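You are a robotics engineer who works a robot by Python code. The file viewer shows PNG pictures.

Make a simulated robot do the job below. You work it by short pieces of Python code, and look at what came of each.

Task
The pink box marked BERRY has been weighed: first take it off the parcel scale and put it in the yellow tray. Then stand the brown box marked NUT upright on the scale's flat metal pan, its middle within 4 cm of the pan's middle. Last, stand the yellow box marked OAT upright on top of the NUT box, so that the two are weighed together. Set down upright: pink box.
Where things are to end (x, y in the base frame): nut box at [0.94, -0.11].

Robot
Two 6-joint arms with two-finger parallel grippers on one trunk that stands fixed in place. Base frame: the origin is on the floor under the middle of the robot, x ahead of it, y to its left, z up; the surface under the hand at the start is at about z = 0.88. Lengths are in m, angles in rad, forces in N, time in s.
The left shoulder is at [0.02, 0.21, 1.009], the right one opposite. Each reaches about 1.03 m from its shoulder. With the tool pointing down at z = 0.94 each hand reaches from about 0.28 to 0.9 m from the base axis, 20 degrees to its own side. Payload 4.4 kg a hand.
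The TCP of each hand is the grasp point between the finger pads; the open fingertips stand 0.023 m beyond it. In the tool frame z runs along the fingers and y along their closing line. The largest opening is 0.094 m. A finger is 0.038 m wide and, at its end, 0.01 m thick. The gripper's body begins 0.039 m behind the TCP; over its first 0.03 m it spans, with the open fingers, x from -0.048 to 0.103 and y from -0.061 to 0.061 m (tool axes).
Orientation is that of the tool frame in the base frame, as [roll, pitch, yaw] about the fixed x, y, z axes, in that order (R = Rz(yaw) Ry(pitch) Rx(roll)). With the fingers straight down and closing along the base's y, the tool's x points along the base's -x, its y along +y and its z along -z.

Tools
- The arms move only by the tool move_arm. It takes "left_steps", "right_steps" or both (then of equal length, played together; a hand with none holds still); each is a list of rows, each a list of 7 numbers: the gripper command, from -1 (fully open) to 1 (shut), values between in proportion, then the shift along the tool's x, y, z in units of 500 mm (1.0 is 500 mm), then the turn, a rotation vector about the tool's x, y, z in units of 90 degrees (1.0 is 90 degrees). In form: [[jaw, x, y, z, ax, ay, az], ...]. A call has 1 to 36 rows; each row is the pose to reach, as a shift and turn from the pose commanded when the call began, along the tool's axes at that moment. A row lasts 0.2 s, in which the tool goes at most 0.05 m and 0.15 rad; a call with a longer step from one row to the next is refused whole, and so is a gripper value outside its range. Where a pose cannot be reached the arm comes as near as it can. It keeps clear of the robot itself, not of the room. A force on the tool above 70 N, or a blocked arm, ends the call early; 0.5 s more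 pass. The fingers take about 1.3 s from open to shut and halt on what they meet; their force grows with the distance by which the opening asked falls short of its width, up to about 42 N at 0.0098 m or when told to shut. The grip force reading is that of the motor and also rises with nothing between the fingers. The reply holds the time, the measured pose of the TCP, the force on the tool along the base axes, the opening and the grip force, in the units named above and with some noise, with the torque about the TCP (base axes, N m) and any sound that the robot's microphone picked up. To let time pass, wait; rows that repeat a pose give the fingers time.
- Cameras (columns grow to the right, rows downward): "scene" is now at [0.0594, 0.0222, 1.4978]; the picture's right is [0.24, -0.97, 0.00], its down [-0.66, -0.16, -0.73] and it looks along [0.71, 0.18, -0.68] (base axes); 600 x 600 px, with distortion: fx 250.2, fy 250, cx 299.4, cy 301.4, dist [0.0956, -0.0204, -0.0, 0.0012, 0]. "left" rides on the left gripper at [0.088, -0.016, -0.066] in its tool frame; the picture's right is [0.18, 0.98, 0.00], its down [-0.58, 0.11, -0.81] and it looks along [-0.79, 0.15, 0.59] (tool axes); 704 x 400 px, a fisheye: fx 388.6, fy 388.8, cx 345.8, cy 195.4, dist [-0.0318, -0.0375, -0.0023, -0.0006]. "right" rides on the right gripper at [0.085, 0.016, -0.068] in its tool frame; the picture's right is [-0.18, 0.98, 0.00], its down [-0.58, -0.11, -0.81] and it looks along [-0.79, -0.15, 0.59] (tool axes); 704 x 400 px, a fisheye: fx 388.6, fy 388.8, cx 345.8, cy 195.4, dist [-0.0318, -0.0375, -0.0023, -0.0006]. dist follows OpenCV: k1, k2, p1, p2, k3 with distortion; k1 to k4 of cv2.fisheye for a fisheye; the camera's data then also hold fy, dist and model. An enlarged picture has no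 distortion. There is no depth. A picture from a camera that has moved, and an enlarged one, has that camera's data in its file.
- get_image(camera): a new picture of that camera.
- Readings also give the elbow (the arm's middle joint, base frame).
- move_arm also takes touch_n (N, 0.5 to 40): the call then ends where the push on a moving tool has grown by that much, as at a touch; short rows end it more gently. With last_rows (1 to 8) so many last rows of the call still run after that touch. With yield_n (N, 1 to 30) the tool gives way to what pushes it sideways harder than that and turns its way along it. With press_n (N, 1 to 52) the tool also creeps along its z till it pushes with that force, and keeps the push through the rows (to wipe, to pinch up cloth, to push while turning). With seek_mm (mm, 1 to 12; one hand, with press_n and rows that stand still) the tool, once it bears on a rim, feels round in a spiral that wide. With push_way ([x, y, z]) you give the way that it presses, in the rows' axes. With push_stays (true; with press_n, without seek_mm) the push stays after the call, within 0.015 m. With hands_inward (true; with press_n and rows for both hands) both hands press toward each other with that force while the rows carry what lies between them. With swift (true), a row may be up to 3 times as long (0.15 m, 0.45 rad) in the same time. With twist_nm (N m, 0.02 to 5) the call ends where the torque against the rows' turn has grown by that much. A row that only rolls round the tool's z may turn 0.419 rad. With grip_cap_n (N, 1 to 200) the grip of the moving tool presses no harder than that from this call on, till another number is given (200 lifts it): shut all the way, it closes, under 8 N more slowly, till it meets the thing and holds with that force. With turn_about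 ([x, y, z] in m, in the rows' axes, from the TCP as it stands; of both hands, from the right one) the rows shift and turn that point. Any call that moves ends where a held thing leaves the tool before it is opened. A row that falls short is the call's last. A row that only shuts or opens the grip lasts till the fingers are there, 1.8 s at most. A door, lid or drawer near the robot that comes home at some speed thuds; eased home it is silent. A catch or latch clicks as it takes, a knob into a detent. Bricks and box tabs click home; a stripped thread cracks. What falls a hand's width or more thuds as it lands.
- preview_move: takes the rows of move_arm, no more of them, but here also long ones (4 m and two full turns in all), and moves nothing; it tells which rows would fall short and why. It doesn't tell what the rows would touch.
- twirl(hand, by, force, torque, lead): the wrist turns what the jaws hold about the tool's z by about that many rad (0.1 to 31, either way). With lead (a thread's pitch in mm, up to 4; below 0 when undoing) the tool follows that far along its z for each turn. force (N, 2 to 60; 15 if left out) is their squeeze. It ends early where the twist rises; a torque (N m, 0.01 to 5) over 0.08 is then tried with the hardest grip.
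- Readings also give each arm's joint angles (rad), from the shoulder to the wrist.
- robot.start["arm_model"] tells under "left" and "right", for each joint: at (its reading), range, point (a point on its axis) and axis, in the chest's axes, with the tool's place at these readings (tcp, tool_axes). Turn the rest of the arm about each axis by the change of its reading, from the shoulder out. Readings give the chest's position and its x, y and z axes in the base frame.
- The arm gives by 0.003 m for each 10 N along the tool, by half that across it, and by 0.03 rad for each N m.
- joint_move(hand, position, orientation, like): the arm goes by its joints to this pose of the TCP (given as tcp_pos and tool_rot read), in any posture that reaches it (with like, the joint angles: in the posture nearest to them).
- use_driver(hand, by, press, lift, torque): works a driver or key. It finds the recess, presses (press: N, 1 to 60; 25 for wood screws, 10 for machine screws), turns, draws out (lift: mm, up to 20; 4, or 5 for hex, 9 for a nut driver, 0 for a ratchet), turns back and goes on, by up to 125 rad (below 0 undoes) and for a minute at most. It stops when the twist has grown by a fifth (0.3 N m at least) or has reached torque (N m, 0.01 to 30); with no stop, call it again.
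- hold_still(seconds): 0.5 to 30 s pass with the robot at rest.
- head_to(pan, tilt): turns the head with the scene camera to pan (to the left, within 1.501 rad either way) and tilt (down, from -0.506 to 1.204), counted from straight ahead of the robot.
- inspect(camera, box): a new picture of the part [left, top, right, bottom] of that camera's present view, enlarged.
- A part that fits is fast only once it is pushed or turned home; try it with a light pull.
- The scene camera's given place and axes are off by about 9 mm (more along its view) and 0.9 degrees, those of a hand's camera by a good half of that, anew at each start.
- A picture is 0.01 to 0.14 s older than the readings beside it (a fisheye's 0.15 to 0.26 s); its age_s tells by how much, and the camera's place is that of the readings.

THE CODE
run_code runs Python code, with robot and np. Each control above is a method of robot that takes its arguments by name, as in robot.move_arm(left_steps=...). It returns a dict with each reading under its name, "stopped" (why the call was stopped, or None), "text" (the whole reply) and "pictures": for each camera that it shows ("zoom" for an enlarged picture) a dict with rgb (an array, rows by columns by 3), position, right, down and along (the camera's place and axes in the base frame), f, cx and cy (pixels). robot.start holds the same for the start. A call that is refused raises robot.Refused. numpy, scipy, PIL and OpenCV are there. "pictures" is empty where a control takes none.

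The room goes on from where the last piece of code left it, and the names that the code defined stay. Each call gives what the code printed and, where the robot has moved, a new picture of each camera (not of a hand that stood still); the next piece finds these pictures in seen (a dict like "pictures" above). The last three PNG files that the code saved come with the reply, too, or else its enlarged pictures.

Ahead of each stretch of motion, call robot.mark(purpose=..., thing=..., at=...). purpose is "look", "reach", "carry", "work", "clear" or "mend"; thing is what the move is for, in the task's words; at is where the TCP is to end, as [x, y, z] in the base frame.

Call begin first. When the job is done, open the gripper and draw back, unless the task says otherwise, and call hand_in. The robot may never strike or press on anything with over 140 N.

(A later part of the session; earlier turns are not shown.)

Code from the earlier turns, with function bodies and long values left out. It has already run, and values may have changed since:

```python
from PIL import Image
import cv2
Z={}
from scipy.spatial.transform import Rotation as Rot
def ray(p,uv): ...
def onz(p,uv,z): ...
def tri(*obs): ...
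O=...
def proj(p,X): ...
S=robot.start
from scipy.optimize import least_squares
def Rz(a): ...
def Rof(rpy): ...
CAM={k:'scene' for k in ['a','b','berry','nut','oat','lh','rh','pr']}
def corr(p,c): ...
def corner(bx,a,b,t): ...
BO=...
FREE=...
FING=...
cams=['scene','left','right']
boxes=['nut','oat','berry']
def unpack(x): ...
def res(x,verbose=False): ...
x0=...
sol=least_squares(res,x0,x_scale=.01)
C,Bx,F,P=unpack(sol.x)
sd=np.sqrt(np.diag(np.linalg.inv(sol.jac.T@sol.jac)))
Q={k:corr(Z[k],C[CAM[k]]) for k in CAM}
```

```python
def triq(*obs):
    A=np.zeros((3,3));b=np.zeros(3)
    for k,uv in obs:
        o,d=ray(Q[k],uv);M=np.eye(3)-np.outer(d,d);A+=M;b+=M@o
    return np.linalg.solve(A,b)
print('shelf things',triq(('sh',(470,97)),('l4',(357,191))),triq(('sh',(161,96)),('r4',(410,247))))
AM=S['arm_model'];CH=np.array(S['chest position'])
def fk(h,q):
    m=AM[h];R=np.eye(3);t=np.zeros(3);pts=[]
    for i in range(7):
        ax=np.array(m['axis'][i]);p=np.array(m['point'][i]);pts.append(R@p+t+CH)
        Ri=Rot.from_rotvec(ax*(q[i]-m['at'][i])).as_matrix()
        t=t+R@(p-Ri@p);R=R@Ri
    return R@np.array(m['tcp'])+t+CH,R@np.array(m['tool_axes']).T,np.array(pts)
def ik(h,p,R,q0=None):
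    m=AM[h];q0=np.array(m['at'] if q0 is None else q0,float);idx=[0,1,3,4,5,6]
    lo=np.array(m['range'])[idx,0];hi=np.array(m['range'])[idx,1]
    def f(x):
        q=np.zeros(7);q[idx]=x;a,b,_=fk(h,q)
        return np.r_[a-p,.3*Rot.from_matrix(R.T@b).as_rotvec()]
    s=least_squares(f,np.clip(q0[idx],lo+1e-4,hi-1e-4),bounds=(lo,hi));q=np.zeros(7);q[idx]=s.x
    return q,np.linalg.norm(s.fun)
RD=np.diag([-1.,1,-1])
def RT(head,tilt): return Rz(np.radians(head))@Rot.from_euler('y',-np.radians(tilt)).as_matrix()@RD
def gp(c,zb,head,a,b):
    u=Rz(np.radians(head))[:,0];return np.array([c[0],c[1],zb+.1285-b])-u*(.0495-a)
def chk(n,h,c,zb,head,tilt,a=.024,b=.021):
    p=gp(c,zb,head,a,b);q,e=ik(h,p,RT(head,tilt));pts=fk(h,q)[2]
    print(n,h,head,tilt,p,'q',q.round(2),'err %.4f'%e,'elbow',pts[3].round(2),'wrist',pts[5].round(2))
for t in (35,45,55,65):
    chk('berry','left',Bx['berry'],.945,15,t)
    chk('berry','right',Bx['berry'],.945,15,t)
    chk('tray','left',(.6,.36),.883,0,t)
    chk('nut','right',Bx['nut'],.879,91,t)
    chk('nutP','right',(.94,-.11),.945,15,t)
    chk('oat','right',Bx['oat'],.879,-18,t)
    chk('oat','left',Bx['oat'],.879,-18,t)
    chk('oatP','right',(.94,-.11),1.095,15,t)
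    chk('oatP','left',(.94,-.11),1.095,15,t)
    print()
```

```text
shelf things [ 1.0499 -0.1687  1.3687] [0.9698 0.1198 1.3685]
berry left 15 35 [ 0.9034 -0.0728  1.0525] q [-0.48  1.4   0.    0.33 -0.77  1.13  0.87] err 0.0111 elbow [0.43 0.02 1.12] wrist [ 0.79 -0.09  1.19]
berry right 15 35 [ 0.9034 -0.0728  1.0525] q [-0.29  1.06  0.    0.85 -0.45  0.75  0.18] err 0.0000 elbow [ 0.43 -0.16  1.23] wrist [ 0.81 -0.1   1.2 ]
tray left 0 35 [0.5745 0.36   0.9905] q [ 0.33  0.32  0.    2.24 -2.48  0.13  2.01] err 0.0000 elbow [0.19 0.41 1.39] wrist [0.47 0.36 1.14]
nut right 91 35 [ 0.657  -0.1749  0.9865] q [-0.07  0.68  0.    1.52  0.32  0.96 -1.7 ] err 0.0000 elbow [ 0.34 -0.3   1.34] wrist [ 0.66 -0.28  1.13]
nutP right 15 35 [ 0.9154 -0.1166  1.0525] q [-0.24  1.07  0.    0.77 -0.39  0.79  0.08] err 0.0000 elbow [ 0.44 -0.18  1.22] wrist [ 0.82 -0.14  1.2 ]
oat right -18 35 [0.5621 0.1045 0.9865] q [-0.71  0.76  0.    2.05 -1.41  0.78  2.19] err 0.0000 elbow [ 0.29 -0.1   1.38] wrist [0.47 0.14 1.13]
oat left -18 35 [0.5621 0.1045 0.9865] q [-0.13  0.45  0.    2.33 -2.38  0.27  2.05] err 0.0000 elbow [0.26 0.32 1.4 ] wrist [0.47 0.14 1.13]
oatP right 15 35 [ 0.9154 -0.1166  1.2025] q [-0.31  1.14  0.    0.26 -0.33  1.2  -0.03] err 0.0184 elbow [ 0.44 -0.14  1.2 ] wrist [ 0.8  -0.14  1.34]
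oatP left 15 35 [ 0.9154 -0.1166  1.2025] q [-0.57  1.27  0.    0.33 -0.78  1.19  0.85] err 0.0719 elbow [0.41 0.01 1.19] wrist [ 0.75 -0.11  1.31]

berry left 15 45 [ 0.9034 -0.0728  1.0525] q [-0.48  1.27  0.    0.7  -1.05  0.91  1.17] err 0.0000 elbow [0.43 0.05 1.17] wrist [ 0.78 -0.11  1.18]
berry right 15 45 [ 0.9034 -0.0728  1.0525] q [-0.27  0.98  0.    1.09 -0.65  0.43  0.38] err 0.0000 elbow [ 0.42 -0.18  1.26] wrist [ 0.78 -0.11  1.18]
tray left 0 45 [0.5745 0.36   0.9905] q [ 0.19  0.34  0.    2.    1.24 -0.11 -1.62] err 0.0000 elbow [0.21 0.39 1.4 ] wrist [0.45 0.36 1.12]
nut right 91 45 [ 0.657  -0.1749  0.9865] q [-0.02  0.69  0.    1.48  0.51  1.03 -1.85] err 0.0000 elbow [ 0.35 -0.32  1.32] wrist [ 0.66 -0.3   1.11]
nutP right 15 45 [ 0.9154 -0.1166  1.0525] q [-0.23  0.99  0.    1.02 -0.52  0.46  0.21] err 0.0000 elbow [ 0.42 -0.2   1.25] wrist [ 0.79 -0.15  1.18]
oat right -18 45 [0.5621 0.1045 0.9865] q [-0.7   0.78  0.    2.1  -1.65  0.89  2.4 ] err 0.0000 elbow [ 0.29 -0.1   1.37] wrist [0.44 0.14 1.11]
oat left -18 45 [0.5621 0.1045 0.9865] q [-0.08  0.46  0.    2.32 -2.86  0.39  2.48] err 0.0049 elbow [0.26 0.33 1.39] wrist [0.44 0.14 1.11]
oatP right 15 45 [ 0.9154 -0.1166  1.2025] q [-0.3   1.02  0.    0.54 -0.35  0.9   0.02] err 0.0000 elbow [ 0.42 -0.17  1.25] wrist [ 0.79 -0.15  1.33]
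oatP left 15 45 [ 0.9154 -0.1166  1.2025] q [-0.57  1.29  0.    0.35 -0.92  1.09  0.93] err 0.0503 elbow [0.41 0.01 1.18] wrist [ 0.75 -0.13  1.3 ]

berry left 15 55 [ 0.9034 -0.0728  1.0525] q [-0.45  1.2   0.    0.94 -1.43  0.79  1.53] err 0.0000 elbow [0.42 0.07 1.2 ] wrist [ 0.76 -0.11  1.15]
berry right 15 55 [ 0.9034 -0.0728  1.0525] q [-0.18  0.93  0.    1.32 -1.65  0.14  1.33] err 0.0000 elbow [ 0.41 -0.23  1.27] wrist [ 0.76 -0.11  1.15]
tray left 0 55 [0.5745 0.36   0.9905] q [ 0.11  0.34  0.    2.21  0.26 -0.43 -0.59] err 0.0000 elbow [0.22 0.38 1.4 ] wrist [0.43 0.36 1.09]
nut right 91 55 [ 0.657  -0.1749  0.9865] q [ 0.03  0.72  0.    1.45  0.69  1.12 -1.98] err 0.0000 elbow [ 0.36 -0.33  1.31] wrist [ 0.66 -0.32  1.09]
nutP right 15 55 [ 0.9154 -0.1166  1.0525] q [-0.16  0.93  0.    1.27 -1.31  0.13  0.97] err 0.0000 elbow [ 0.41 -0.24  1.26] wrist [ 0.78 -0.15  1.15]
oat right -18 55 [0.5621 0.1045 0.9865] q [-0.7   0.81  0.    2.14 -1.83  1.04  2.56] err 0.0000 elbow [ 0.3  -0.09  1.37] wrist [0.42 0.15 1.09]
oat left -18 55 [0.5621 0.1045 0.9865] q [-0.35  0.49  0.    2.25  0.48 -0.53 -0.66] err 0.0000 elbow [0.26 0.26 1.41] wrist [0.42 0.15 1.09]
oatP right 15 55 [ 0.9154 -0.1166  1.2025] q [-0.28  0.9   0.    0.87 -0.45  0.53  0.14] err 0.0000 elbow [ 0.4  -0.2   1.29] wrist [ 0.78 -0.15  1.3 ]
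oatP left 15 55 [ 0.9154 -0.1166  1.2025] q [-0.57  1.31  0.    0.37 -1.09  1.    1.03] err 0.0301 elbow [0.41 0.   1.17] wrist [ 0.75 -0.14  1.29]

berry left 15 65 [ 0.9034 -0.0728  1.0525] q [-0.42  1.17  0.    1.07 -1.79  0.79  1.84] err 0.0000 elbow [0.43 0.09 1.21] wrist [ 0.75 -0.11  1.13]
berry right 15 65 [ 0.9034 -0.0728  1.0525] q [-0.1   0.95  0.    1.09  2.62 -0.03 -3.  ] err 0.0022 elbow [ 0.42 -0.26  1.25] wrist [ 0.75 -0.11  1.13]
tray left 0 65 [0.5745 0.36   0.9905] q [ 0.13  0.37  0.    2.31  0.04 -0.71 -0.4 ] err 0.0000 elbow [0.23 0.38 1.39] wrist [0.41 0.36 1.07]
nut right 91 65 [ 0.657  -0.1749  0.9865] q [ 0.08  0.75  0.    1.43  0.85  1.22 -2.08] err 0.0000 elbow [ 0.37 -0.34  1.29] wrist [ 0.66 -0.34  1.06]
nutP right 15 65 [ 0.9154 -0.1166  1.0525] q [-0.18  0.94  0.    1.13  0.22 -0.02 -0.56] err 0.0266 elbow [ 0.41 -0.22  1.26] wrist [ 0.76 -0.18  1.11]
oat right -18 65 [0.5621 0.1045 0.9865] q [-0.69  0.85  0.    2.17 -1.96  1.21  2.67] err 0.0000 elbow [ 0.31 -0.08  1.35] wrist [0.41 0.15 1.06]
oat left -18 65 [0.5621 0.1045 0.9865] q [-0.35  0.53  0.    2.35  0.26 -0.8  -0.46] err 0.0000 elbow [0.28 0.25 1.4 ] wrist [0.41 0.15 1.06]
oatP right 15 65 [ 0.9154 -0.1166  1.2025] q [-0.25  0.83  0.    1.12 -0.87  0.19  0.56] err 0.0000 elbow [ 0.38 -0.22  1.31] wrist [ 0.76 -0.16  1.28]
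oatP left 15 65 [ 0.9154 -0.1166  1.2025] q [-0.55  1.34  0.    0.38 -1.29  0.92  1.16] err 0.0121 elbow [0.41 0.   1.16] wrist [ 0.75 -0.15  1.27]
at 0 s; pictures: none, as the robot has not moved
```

```python
from scipy.spatial.transform import Slerp
from math import comb
CMD={h:[np.array(S[h+'_tcp_pos']),RD.copy()] for h in ('left','right')}
LAST=S
def bez(cp,n=400):
    cp=np.array(cp,float);k=len(cp)-1;t=np.linspace(0,1,n)[:,None]
    return sum(comb(k,i)*t**i*(1-t)**(k-i)*cp[i] for i in range(k+1))
def sm(x): x=np.clip(x,0,1);return x*x*(3-2*x)
def plan(h,cps,R1=None,rot=(0,1),v=.04,w=.125,start=None,nmin=3):
    p0,R0=start or CMD[h];R1=R0 if R1 is None else R1
    B=bez([p0]+list(cps));s=np.r_[0,np.cumsum(np.linalg.norm(np.diff(B,axis=0),axis=1))];s/=s[-1]
    sl=Slerp([0,1],Rot.from_matrix([R0,R1]))
    tt=np.linspace(0,1,501);vv=sm(tt/.25)*sm((1-tt)/.3)+.03;ss=np.cumsum(vv);ss=(ss-ss[0])/(ss[-1]-ss[0])
    for n in range(nmin,37):
        u=np.interp(np.arange(n+1)/n,tt,ss)
        Ps=np.array([np.interp(u,s,B[:,i]) for i in range(3)]).T
        f=np.clip((u-rot[0])/(rot[1]-rot[0]),0,1);f=.5*f+.5*sm(f);Rs=sl(f)
        if np.linalg.norm(np.diff(Ps,axis=0),axis=1).max()<=v and (Rs[:-1].inv()*Rs[1:]).magnitude().max()<=w: break
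    return [(Ps[i],Rs[i].as_matrix()) for i in range(1,n+1)]
def rows(h,path,jaw):
    p0,R0=CMD[h];jaw=np.broadcast_to(jaw,len(path))
    return [[float(j)]+list(map(float,R0.T@(p-p0)/.5))+list(map(float,Rot.from_matrix(R0.T@R).as_rotvec()/(np.pi/2))) for (p,R),j in zip(path,jaw)]
def go(h,path,jaw,**kw):
    global LAST
    r=robot.move_arm(**{h+'_steps':rows(h,path,jaw)},**kw);LAST=r
    CMD[h]=[path[-1][0].copy(),path[-1][1].copy()]
    pm=np.array(r[h+'_tcp_pos']);Rm=Rof(r[h+'_tool_rot'])
    print('t',r['time_s'],'stopped',r['stopped'],'pos',pm,'dpos',pm-CMD[h][0],'drot',Rot.from_matrix(Rm@CMD[h][1].T).as_rotvec(),'F',r[h+'_wrist_force'],'T',r[h+'_torque'],'w',r[h+'_grip_width'],r[h+'_grip_force'],[l for l in r['text'].split('\n') if 'sound' in l.lower()])
    if r['stopped']: CMD[h][0]=pm
    return r
def armpts(h,q):
    p,R,J=fk(h,q);out=[]
    for a,b,r in ((J[1],J[3],.065),(J[3],J[4],.065),(J[4],J[5],.045),(J[5],J[6],.055)):
        out+=[np.r_[a+(b-a)*t,r] for t in np.linspace(0,1,12)]
    for x in (-.035,.035):
        for y in (-.062,0,.062):
            for z in (-.11,-.07,-.04): out.append(np.r_[p+R@[x,y,z],0])
    for x in (-.019,.019):
        for y in (-.058,.058): out+= [np.r_[p+R@[x,y,.023],0],np.r_[p+R@[x,y,0],0]]
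    out.append(np.r_[p+R@[.097,-.016 if h=='left' else .016,-.073],.027])
    return np.array(out)
def boxd(bx,X):
    l=(X[:,:3]-np.r_[bx[:2],bx[2]+bx[6]/2])@Rz(bx[3]);d=np.abs(l)-np.array(bx[4:7])/2
    return (np.linalg.norm(np.maximum(d,0),axis=1)+np.minimum(d.max(1),0)-X[:,3]).min()
A15=np.radians(15)
OBS={'nut':Bx['nut'].copy(),'oat':Bx['oat'].copy(),'berry':Bx['berry'].copy(),'printer':np.array([.871,.096,.879,A15,.23,.14,.115]),
 'scale':np.array([.94,-.11,.879,A15,.25,.31,.066]),'shelf':np.r_[Rz(A15)[:2,:2]@[1.075,0],1.33,A15,.25,1.4,.3],
 'card':np.array([.84,.405,.879,np.radians(18.5),.13,.22,.08]),'tray':np.array([.563,.382,.879,np.radians(-33.6),.32,.216,.045])}
def check(h,path,q=None,held=None,skip=()):
    o='right' if h=='left' else 'left';Po=armpts(o,LAST[o+'_joint angles']);q=LAST[h+'_joint angles'] if q is None else q
    m={};dq=0;em=0;q6=[]
    for p,R in path:
        q2,e=ik(h,p,R,q);dq=max(dq,np.abs(q2-q).max());q=q2;em=max(em,e);X=armpts(h,q);q6.append(q[5])
        if held is not None: X=np.r_[X,np.c_[p+held@R.T,np.zeros(len(held))]]
        d={k:boxd(b,X) for k,b in OBS.items() if k not in skip}
        d['arm']=(np.linalg.norm(X[:,None,:3]-Po[None,:,:3],axis=2)-X[:,3:4]-Po[None,:,3]).min()
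        for k in d: m[k]=min(m.get(k,9),round(float(d[k]),3))
    print(len(path),'rows; ik %.4f dq %.2f'%(em,dq),'q6 %.2f..%.2f'%(min(q6),max(q6)),'q',q.round(2),m);return q
hb=15.3;RB=RT(hb,45);GB=gp(Bx['berry'],.9455,hb,.026,.019);zB=RB[:,2]
PB=GB-.075*zB
path1=plan('left',[np.array([.68,.1,1.27]),PB-.07*zB,PB],RB,rot=(0,.88))
q=check('left',path1)
print(robot.preview_move(left_steps=rows('left',path1+[(GB-.04*zB,RB),(GB,RB)],-1))['text'])
def heldpts(bx,p,R): return np.array([R.T@(corner(bx,a,b,t)-p) for a in (-1,0,1) for b in (-1,0,1) for t in (0,.5,1)])
HB=heldpts(Bx['berry'],GB,RB)
q=ik('left',GB,RB,q)[0]
for hd in (45,56.4):
    TB=gp((.58,.371),.883,hd,.026,.019)
    pth=plan('left',[GB+[-.01,0,.16],GB+[-.06,.02,.16],TB+[.03,-.03,.24],TB+[0,0,.17],TB+[0,0,.015]],RT(hd,45),rot=(.1,.85),start=(GB,RB))
    check('left',pth,q,HB,skip=('berry',))
```

```text
18 rows; ik 0.0000 dq 0.12 q6 0.91..1.58 q [-0.53  1.09  0.    0.96 -1.1   0.91  1.3 ] {'nut': 0.069, 'oat': 0.18, 'berry': 0.031, 'printer': 0.095, 'scale': 0.133, 'shelf': 0.212, 'card': 0.32, 'tray': 0.291, 'arm': 0.044}
every row is in reach
26 rows; ik 0.0000 dq 0.20 q6 0.81..1.02 q [ 0.09  0.35  0.    2.34 -1.99  0.82  2.39] {'nut': 0.076, 'oat': 0.091, 'printer': 0.055, 'scale': 0.002, 'shelf': 0.141, 'card': 0.129, 'tray': -0.02, 'arm': 0.068}
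26 rows; ik 0.0000 dq 0.20 q6 0.93..1.07 q [ 0.02  0.4   0.    2.3  -1.78  0.94  2.43] {'nut': 0.076, 'oat': 0.073, 'printer': 0.055, 'scale': 0.002, 'shelf': 0.141, 'card': 0.127, 'tray': -0.02, 'arm': 0.068}
at 0 s; pictures: scene
```

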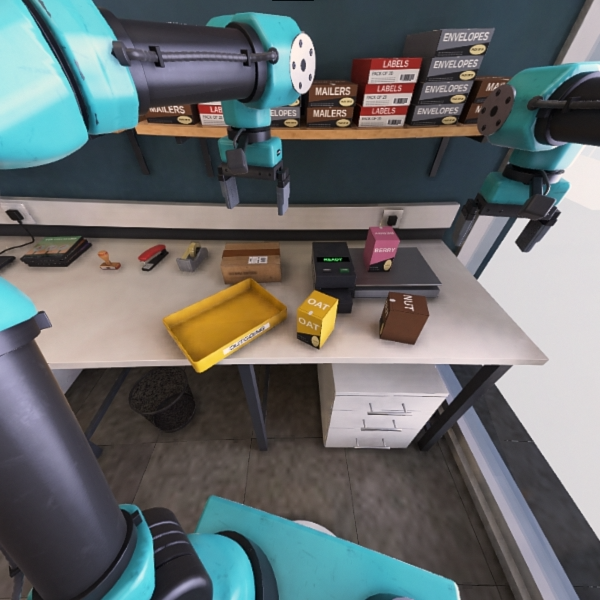

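```python
robot.mark(purpose='reach',thing='pink box marked BERRY',at=[float(v) for v in GB])
r=go('left',path1,-1)
print(r['left_joint angles'])
def overlay(name,cam,box,bxs,extra=()):
    z=robot.inspect(camera=cam,box=box)['pictures']['zoom'];Z[name]=z;CAM[name]=cam;Q[name]=q=corr(z,C[cam])
    im=np.ascontiguousarray(z['rgb']).copy()
    pts=[corner(b,a,c,t) for b in bxs for a in (-1,1) for c in (-1,1) for t in (0,1)]+list(extra)
    for X in pts:
        if (X-q['position'])@q['along']>0:
            u=proj(q,X)
            if np.abs(u).max()<2000: cv2.circle(im,(int(round(u[0])),int(round(u[1]))),4,(0,255,0),1)
    Image.fromarray(im).save(name+'.png')
def tips(h): return [np.array(LAST[h+'_tcp_pos'])+Rof(LAST[h+'_tool_rot'])@[x*F[0],y*(LAST[h+'_grip_width']/2+.0005),F[2]] for x in (-1,1) for y in (-1,1)]
overlay('o1','left',[130,0,560,400],[Bx['berry']],tips('left'))
overlay('o2','scene',[325,180,435,290],[Bx['berry']],tips('left'))
```

```text
t 4.0 stopped None pos [ 0.8541 -0.0878  1.1083] dpos [-0.0002 -0.0014  0.0003] drot [-0.0023 -0.0013 -0.001 ] F [0.1, 0.7, -0.7] T [-0.02, -0.03, 0.04] w 0.094 0.1 []
[-0.534, 1.094, 0.0, 0.963, -1.107, 0.911, 1.306]
at 4 s; pictures: scene, left, o1.png, o2.png
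```

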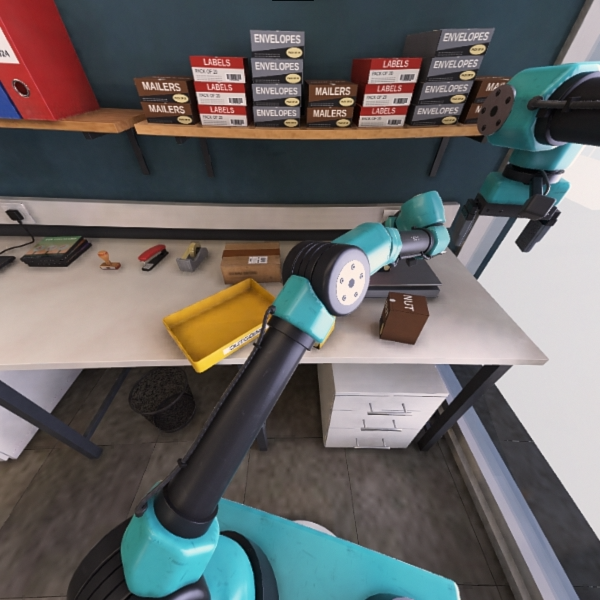

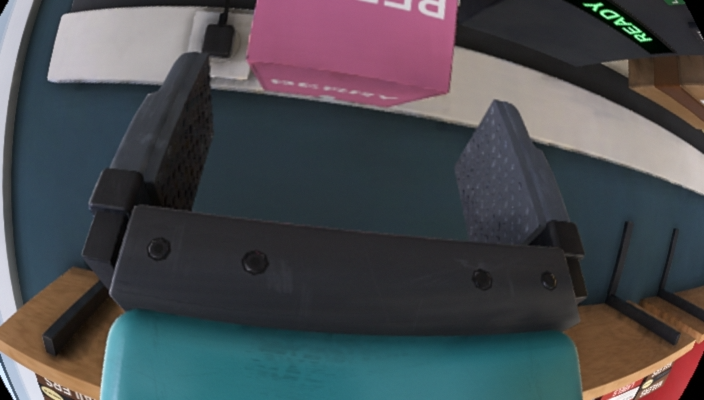

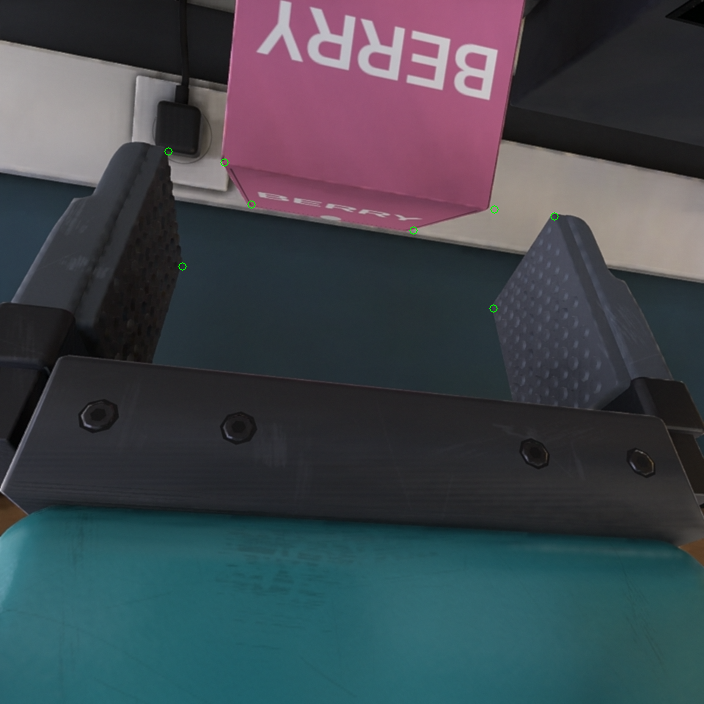

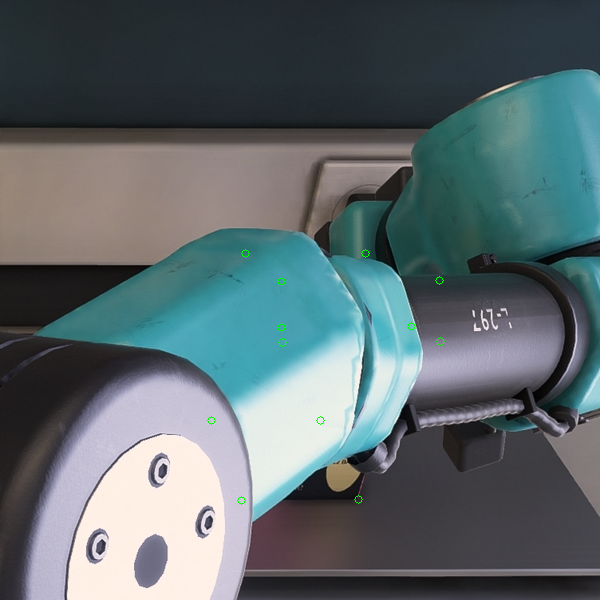

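```python
GB2=GB+np.array([.001,.0008,0])
p=plan('left',[GB2],v=.022)
r=go('left',p+[p[-1],p[-1]],[-1]*(len(p)+1)+[1],grip_cap_n=32)
```

```text
t 6.4 stopped None pos [ 0.9053 -0.0717  1.0548] dpos [-0.0011 -0.0001 -0.0002] drot [ 0.002  -0.0032  0.0017] F [0.7, 0.3, 0.9] T [-0.01, 0.04, -0.04] w 0.0785 29.1 []
at 6 s; pictures: scene, left
```

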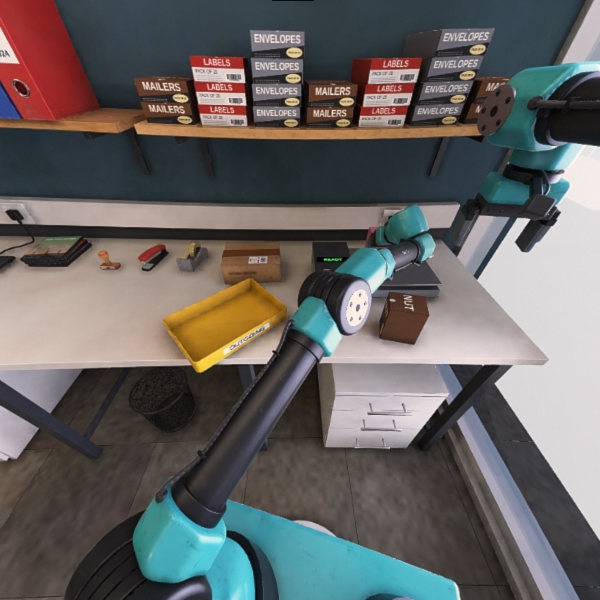

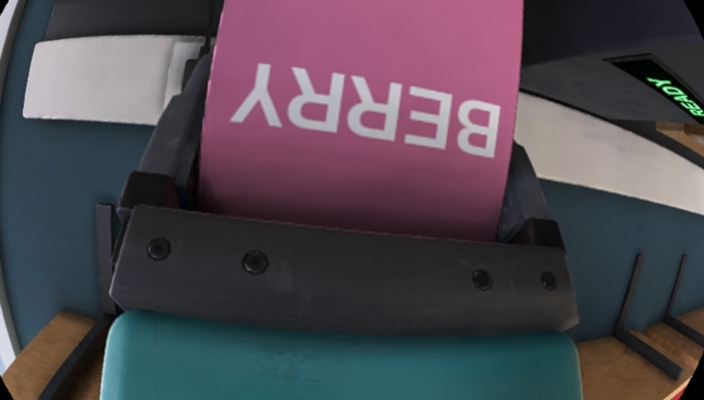

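```python
ref=seen['left']['rgb'].copy()
hd=56.4;RTy=RT(hd,45);TB=gp((.585,.367),.883,hd,.026,.019)
pth=plan('left',[GB+[-.01,0,.16],GB+[-.06,.02,.16],TB+[.03,-.03,.24],TB+[0,0,.17],TB+[0,0,.022]],RTy,rot=(.1,.85))
check('left',pth,None,HB,skip=('berry',))
pv=robot.preview_move(left_steps=rows('left',pth,1))['text'];print(pv)
if 'every row is in reach' in pv:
    robot.mark(purpose='carry',thing='pink box marked BERRY',at=[float(v) for v in TB])
    r=go('left',pth,1)
    bx=Bx['berry'].copy();bx[:4]=[.585,.367,.883+.022,np.radians(hd)]
    overlay('o3','scene',[150,225,310,385],[bx],tips('left'))
```

```text
25 rows; ik 0.0000 dq 0.20 q6 0.93..1.08 q [-0.    0.4   0.    2.28 -1.75  0.94  2.4 ] {'nut': 0.077, 'oat': 0.068, 'printer': 0.054, 'scale': 0.002, 'shelf': 0.14, 'card': 0.124, 'tray': -0.019, 'arm': 0.068}
every row is in reach
t 11.7 stopped None pos [0.5722 0.348  1.0153] dpos [0.0002 0.0006 0.0008] drot [ 0.0019  0.0018 -0.0012] F [-0.4, -0.5, -2.5] T [-0.05, 0.03, 0.02] w 0.0782 28.6 []
at 12 s; pictures: scene, left, o3.png
```

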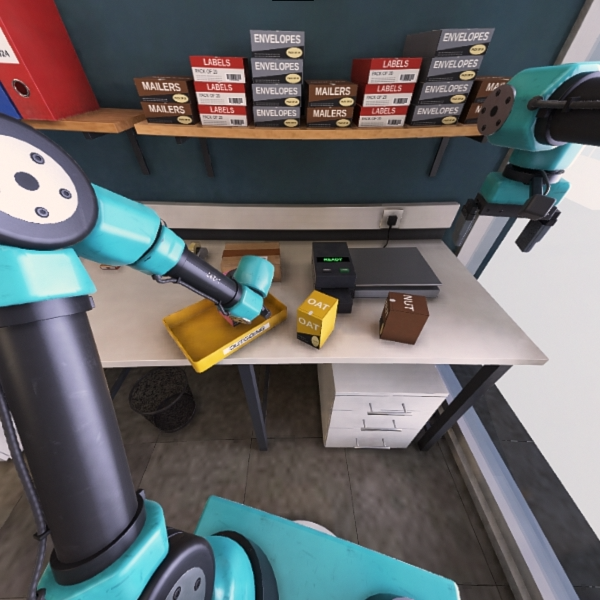

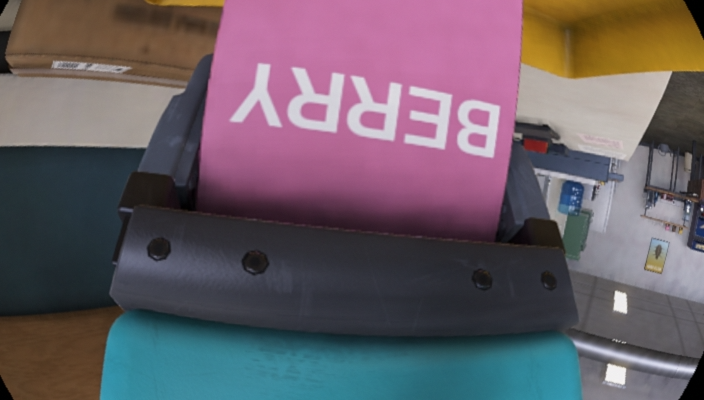

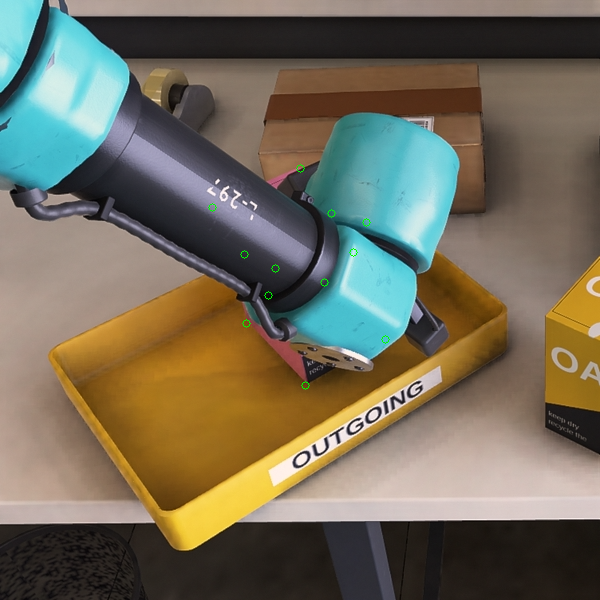

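```python
def down(h,d,step=.0045):
    p0,R0=CMD[h];n=int(np.ceil(d/step));return [(p0-[0,0,d*(i+1)/n],R0) for i in range(n)]
r=go('left',down('left',.028),1,touch_n=3)
print(TB)
```

```text
t 13.8 stopped stopped in row 7 (left hand): the force on the tool changed by as much as was asked; the commanded pose now lies on the row's line, as far along as the tool got pos [0.572  0.349  0.9916] dpos [0.     0.0016 0.0051] drot [ 0.0023  0.0006 -0.0029] F [0.2, 0.4, -2.4] T [-0.05, 0.0, -0.01] w 0.0782 28.5 []
[0.572  0.3474 0.9925]
at 14 s; pictures: scene, left
```

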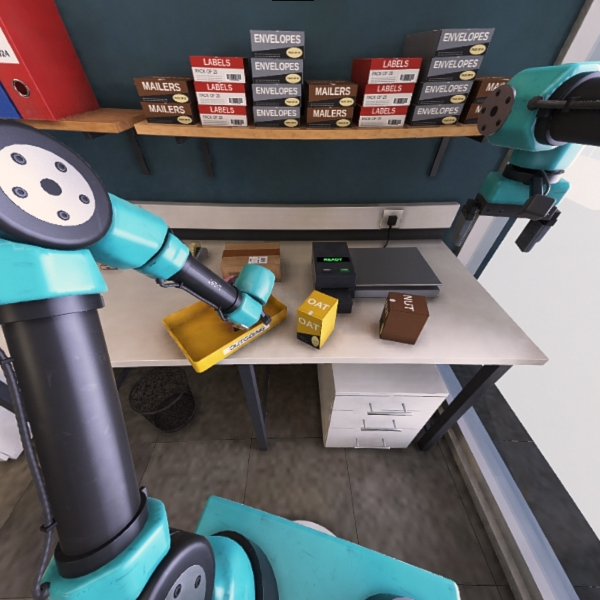

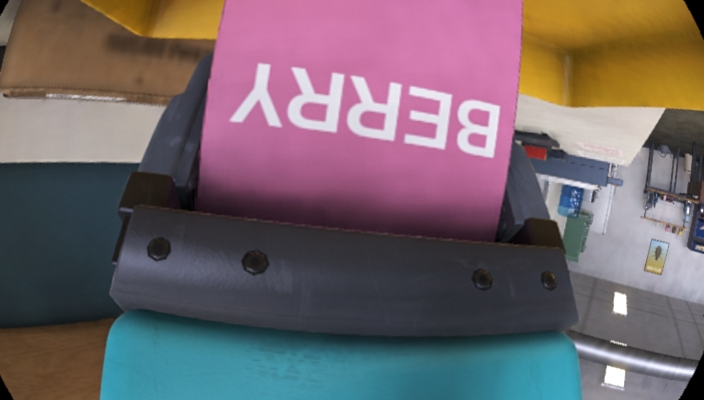

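```python
p0,R0=CMD['left'];p0=p0-[0,0,.0008];zt=R0[:,2]
END=np.array([.53,.44,1.2])
ret=plan('left',[p0-.09*zt,p0-.11*zt+[0,0,.06],END],RT(56.4,30),rot=(.35,1),start=(p0,R0))
OBS['berry']=np.r_[.585,.368,.882,np.radians(56.4),.099,.079,.1285]
qL=check('left',ret)
PL=armpts('left',qL)
qo=ik('right',gp(Bx['oat'],.879,-18,.026,.019)-.075*RT(-18,45)[:,2],RT(-18,45))[0];X=armpts('right',qo)
dd=(np.linalg.norm(X[:,None,:3]-PL[None,:,:3],axis=2)-X[:,3:4]-PL[None,:,3]).min();print('gap to right arm at OAT',dd,qo)
full=[(p0,R0),(p0,R0)]+ret
pv=robot.preview_move(left_steps=rows('left',full,-1))['text'];print(pv)
if 'every row is in reach' in pv and dd>.05:
    robot.mark(purpose='clear',thing='pink box marked BERRY',at=[float(v) for v in END])
    r=go('left',full,[1]+[-1]*(len(full)-1))
    overlay('o4','scene',[150,225,310,385],[OBS['berry']])
    overlay('o5','scene',[335,215,455,335],[Bx['nut']],[np.array([.94,-.11,.945])])
```

```text
10 rows; ik 0.0000 dq 0.19 q6 0.94..1.01 q [-0.02  0.1   0.    1.96 -0.97  1.    1.47] {'nut': 0.305, 'oat': 0.058, 'berry': 0.018, 'printer': 0.2, 'scale': 0.322, 'shelf': 0.286, 'card': 0.155, 'tray': 0.04, 'arm': 0.289}
gap to right arm at OAT 0.11436090453865305 [-0.83    0.6808  0.      2.1382 -1.4838  0.9299  2.3246]
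every row is in reach
t 16.7 stopped None pos [0.5299 0.4403 1.2014] dpos [-0.0001  0.0003  0.0014] drot [-0.0022 -0.0023 -0.0066] F [-0.2, 0.2, -0.3] T [-0.04, -0.02, -0.01] w 0.0937 0.1 []
at 17 s; pictures: scene, left, o4.png, o5.png
```

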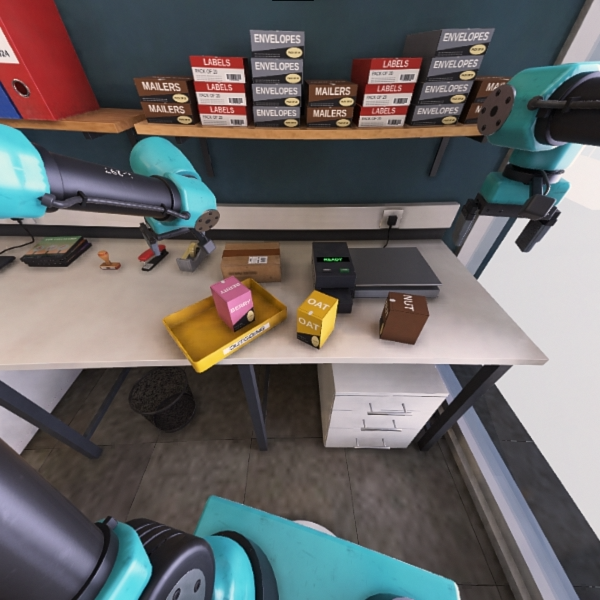

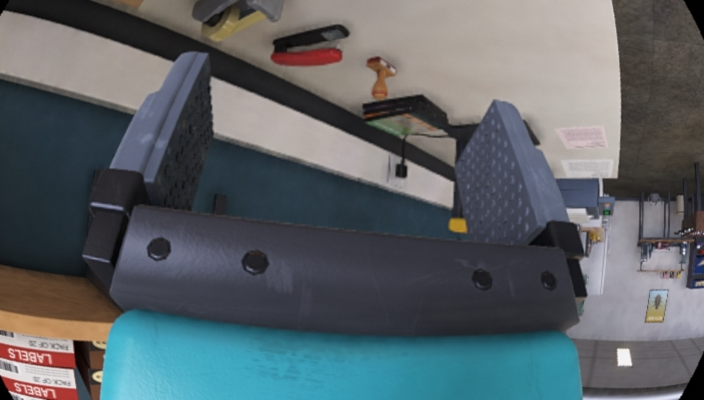

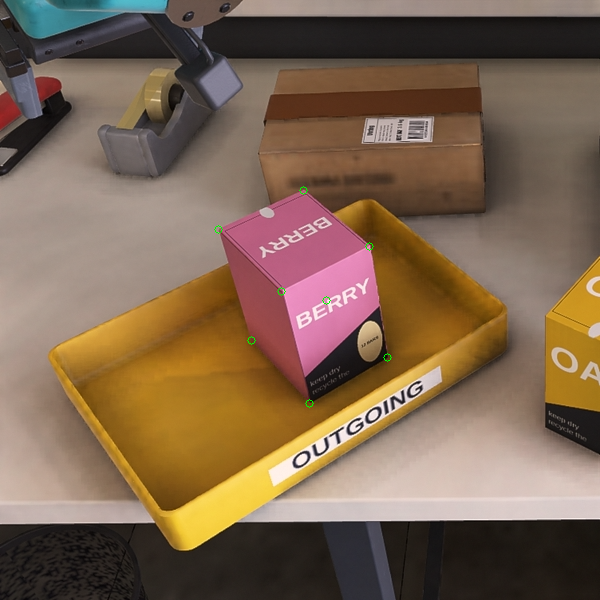

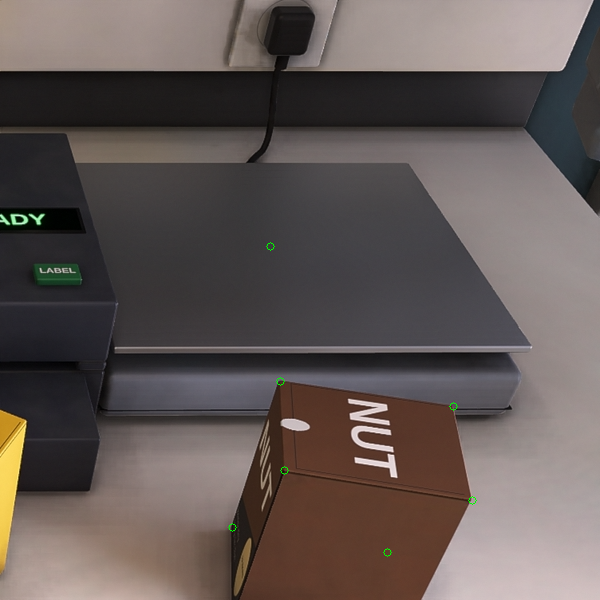

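```python
hn=90.9;tn=38;RN=RT(hn,tn);GN=gp(Bx['nut'],.879,hn,.028,.019);zN=RN[:,2];PN=GN-.075*zN
pth=plan('right',[np.array([.62,-.245,1.19]),PN-.06*zN,PN],RN,rot=(0,.92),w=.14)
q=check('right',pth)
HN=heldpts(Bx['nut'],GN,RN)
PANC=(.938,-.112);hp=15;TN=gp(PANC,.945,hp,.028,.019)
carN=lambda st:plan('right',[GN+[0,0,.13],GN+[.06,.01,.16],TN+[-.06,-.01,.10],TN+[0,0,.07],TN+[0,0,.015]],RT(hp,tn),rot=(.12,.9),start=st,w=.135)
check('right',carN((GN,RN)),ik('right',GN,RN,q)[0],HN,skip=('nut',))
print([round(boxd(OBS['scale'],np.c_[p+HN@R.T,np.zeros(27)]),3) for p,R in carN((GN,RN))])
pv=robot.preview_move(right_steps=rows('right',pth+[(GN,RN)]+carN((GN,RN))[::-2][::-1],-1))['text'];print(pv)
if 'every row is in reach' in pv:
    robot.mark(purpose='reach',thing='brown box marked NUT',at=[float(v) for v in GN])
    r=go('right',pth,-1)
    overlay('o6','right',[130,0,560,400],[Bx['nut']],tips('right'))
    overlay('o7','scene',[350,225,480,355],[Bx['nut']],tips('right'))
```

```text
23 rows; ik 0.0000 dq 0.18 q6 1.09..1.50 q [-0.03  0.61  0.    1.44  0.35  1.12 -1.71] {'nut': 0.028, 'oat': 0.236, 'berry': 0.495, 'printer': 0.202, 'scale': 0.14, 'shelf': 0.358, 'card': 0.484, 'tray': 0.411, 'arm': 0.289}
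22 rows; ik 0.0000 dq 0.19 q6 0.72..1.05 q [-0.24  1.05  0.    0.8  -0.4   0.74  0.09] {'oat': 0.137, 'berry': 0.399, 'printer': 0.073, 'scale': 0.015, 'shelf': 0.169, 'card': 0.352, 'tray': 0.298, 'arm': 0.289}
[np.float64(0.109), np.float64(0.108), np.float64(0.108), np.float64(0.106), np.float64(0.101), np.float64(0.089), np.float64(0.078), np.float64(0.07), np.float64(0.067), np.float64(0.071), np.float64(0.077), np.float64(0.08), np.float64(0.081), np.float64(0.079), np.float64(0.074), np.float64(0.066), np.float64(0.054), np.float64(0.04), np.float64(0.028), np.float64(0.02), np.float64(0.016), np.float64(0.015)]
every row is in reach
t 21.4 stopped None pos [ 0.6579 -0.2174  1.0463] dpos [ 0.0002 -0.0004 -0.0013] drot [ 0.0048 -0.0004  0.0007] F [-0.4, -0.1, -0.1] T [-0.04, 0.0, 0.01] w 0.0939 0.0 []
at 21 s; pictures: scene, right, o6.png, o7.png
```

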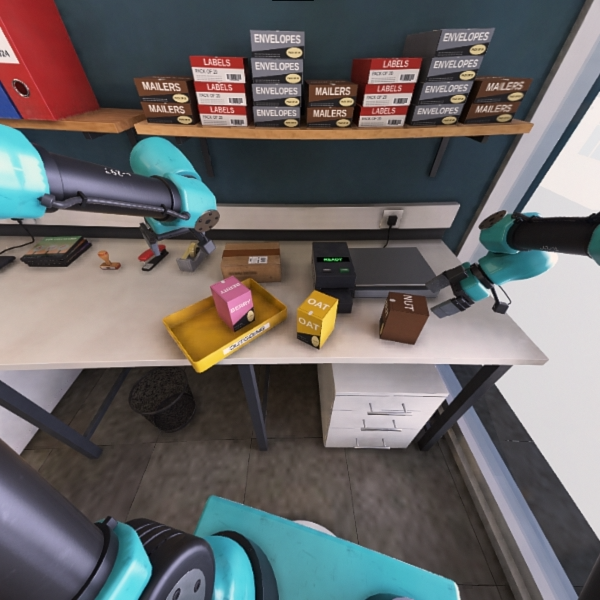

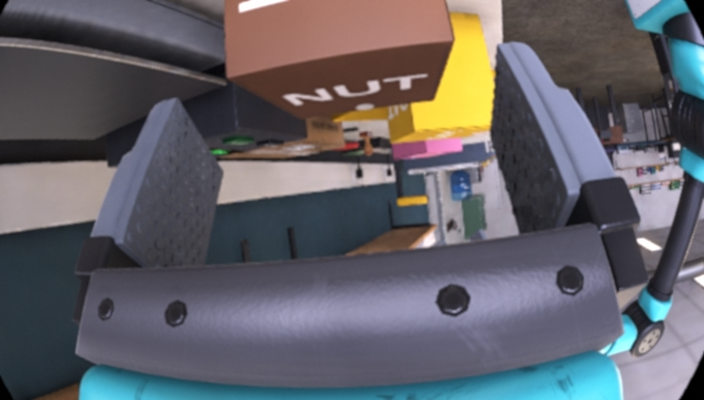

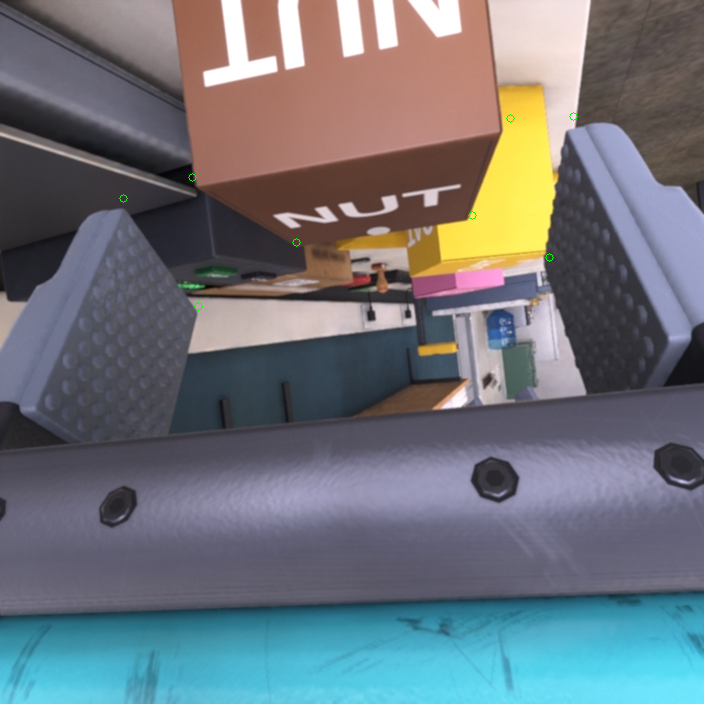

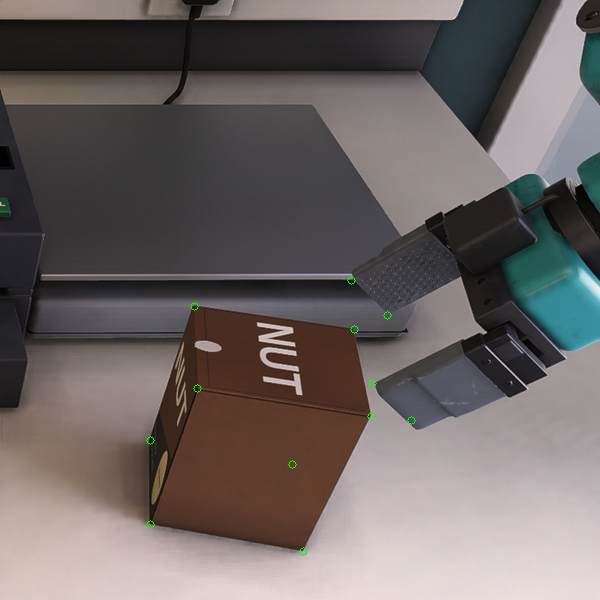

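```python
GN2=GN+np.array([0,.0015,.0005])
p=plan('right',[GN2],v=.022)
r=go('right',p+[p[-1],p[-1]],[-1]*(len(p)+1)+[1],grip_cap_n=32)
GNm=np.array(r['right_tcp_pos'])
overlay('o8','scene',[350,235,470,355],[Bx['nut']],tips('right'))
```

```text
t 23.9 stopped None pos [ 0.6553 -0.1701  0.9877] dpos [-0.0016 -0.0007 -0.0013] drot [ 0.0048 -0.002  -0.0005] F [-0.2, 0.1, 0.1] T [0.04, 0.03, 0.02] w 0.0784 28.3 []
at 24 s; pictures: scene, right, o8.png
```

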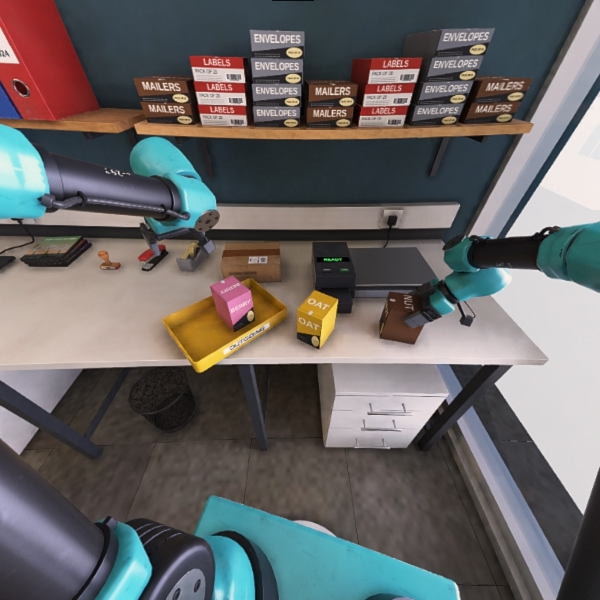

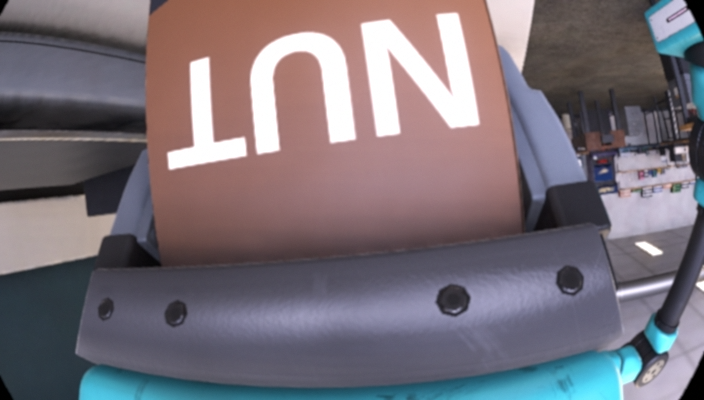

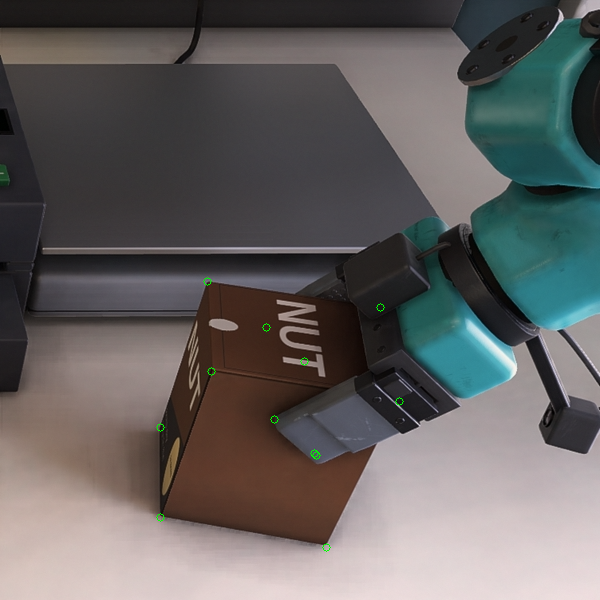

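```python
pth=carN(None)
robot.mark(purpose='carry',thing='brown box marked NUT',at=[float(v) for v in TN])
r=go('right',pth,1)
bx=np.r_[PANC,.945+.015,A15,.099,.079,.1285]
overlay('o9','scene',[335,195,455,315],[bx],tips('right'))
```

```text
t 28.5 stopped None pos [ 0.9163 -0.1175  1.0689] dpos [-0.0009  0.0001 -0.0006] drot [ 0.0037  0.0002 -0.0004] F [-0.4, 0.0, -2.3] T [0.0, 0.04, 0.0] w 0.078 28.0 []
at 29 s; pictures: scene, right, o9.png
```

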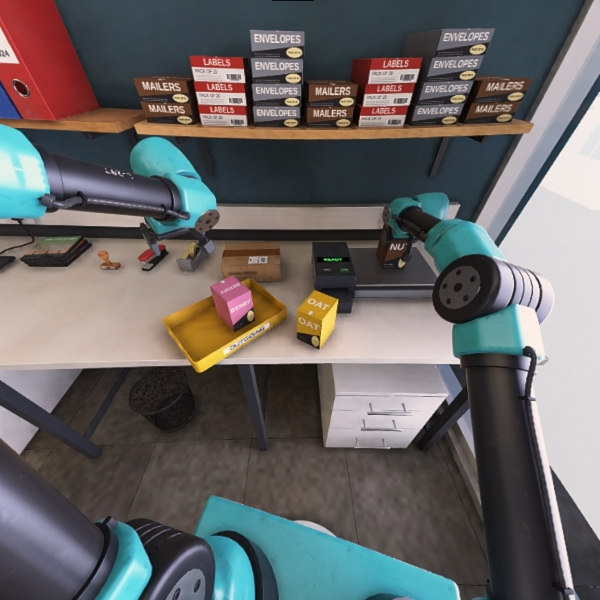

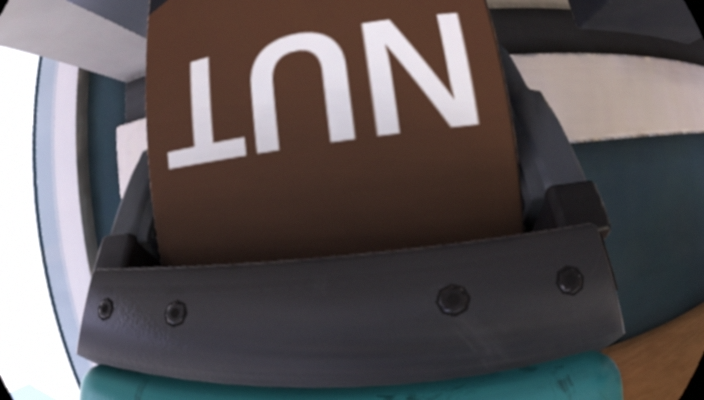

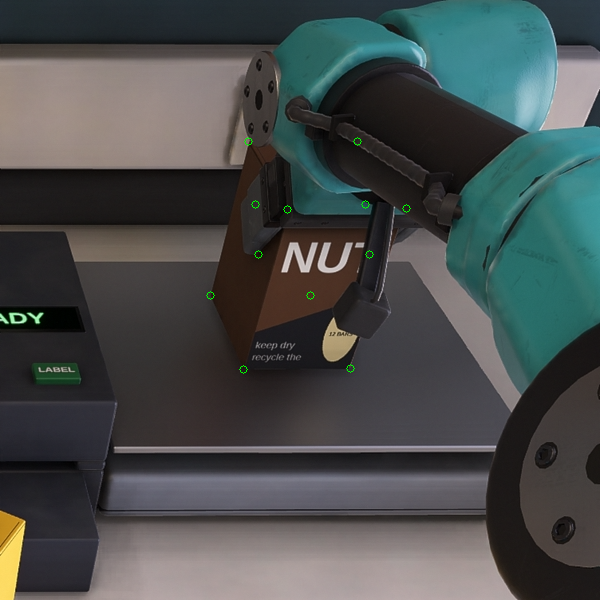

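```python
r=go('right',down('right',.021,.004),1,touch_n=3)
print(TN)
OBS['nut']=np.r_[PANC,.945,A15,.099,.079,.1285]
ho=-18.0;to=48;RO=RT(ho,to);GO=gp(Bx['oat'],.879,ho,.026,.019);zO=RO[:,2];PO=GO-.075*zO
p0,R0=CMD['right'];zt=R0[:,2]
ret=plan('right',[p0-.08*zt],v=.03)
q=check('right',ret)
toO=plan('right',[p0-.16*zt,np.array([.62,.0,1.2]),PO-.07*zO+[0,0,.03],PO],RO,rot=(0,.9),start=ret[-1])
q=check('right',toO,q)
HO=heldpts(Bx['oat'],GO,RO)
TO=gp(PANC,.945+.1285,hp,.026,.019)
carO=lambda st:plan('right',[GO+[0,0,.17],GO+[.08,-.08,.26],TO+[-.14,-.02,.07],TO+[-.01,0,.045],TO+[0,0,.014]],RT(hp,to),rot=(.12,.85),start=st,w=.135)
check('right',carO((GO,RO)),ik('right',GO,RO,q)[0],HO,skip=('oat',))
print([float(round(boxd(OBS['nut'],np.c_[p+HO@R.T,np.zeros(27)]),3)) for p,R in carO((GO,RO))])
print(robot.preview_move(right_steps=rows('right',ret[-1:]+toO[::-2][::-1]+[(GO,RO)]+carO((GO,RO))[::-2][::-1],1))['text'])
```

```text
t 30.2 stopped stopped in row 6 (right hand): the force on the tool changed by as much as was asked; the commanded pose now lies on the row's line, as far along as the tool got pos [ 0.9175 -0.1166  1.0552] dpos [0.0003 0.001  0.0067] drot [ 0.0037 -0.0029  0.    ] F [0.4, 1.1, -0.9] T [-0.02, 0.0, -0.04] w 0.078 28.0 []
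[ 0.9172 -0.1176  1.0545]
4 rows; ik 0.0000 dq 0.08 q6 0.68..0.69 q [-0.26  0.86  0.    1.05 -0.45  0.68  0.16] {'nut': 0.018, 'oat': 0.222, 'berry': 0.457, 'printer': 0.099, 'scale': 0.092, 'shelf': 0.188, 'card': 0.361, 'tray': 0.369, 'arm': 0.289}
18 rows; ik 0.0000 dq 0.26 q6 0.55..0.98 q [-0.83  0.69  0.    2.16 -1.55  0.97  2.39] {'nut': 0.034, 'oat': 0.032, 'berry': 0.142, 'printer': 0.132, 'scale': 0.146, 'shelf': 0.19, 'card': 0.291, 'tray': 0.118, 'arm': 0.116}
20 rows; ik 0.0000 dq 0.27 q6 0.51..0.93 q [-0.29  0.96  0.    0.69 -0.38  0.75  0.06] {'nut': 0.014, 'berry': 0.138, 'printer': 0.08, 'scale': 0.142, 'shelf': 0.107, 'card': 0.232, 'tray': 0.076, 'arm': 0.117}
[0.29, 0.29, 0.288, 0.283, 0.271, 0.252, 0.227, 0.198, 0.166, 0.134, 0.103, 0.075, 0.056, 0.048, 0.045, 0.038, 0.03, 0.021, 0.016, 0.014]
every row is in reach
at 30 s; pictures: scene, right
```

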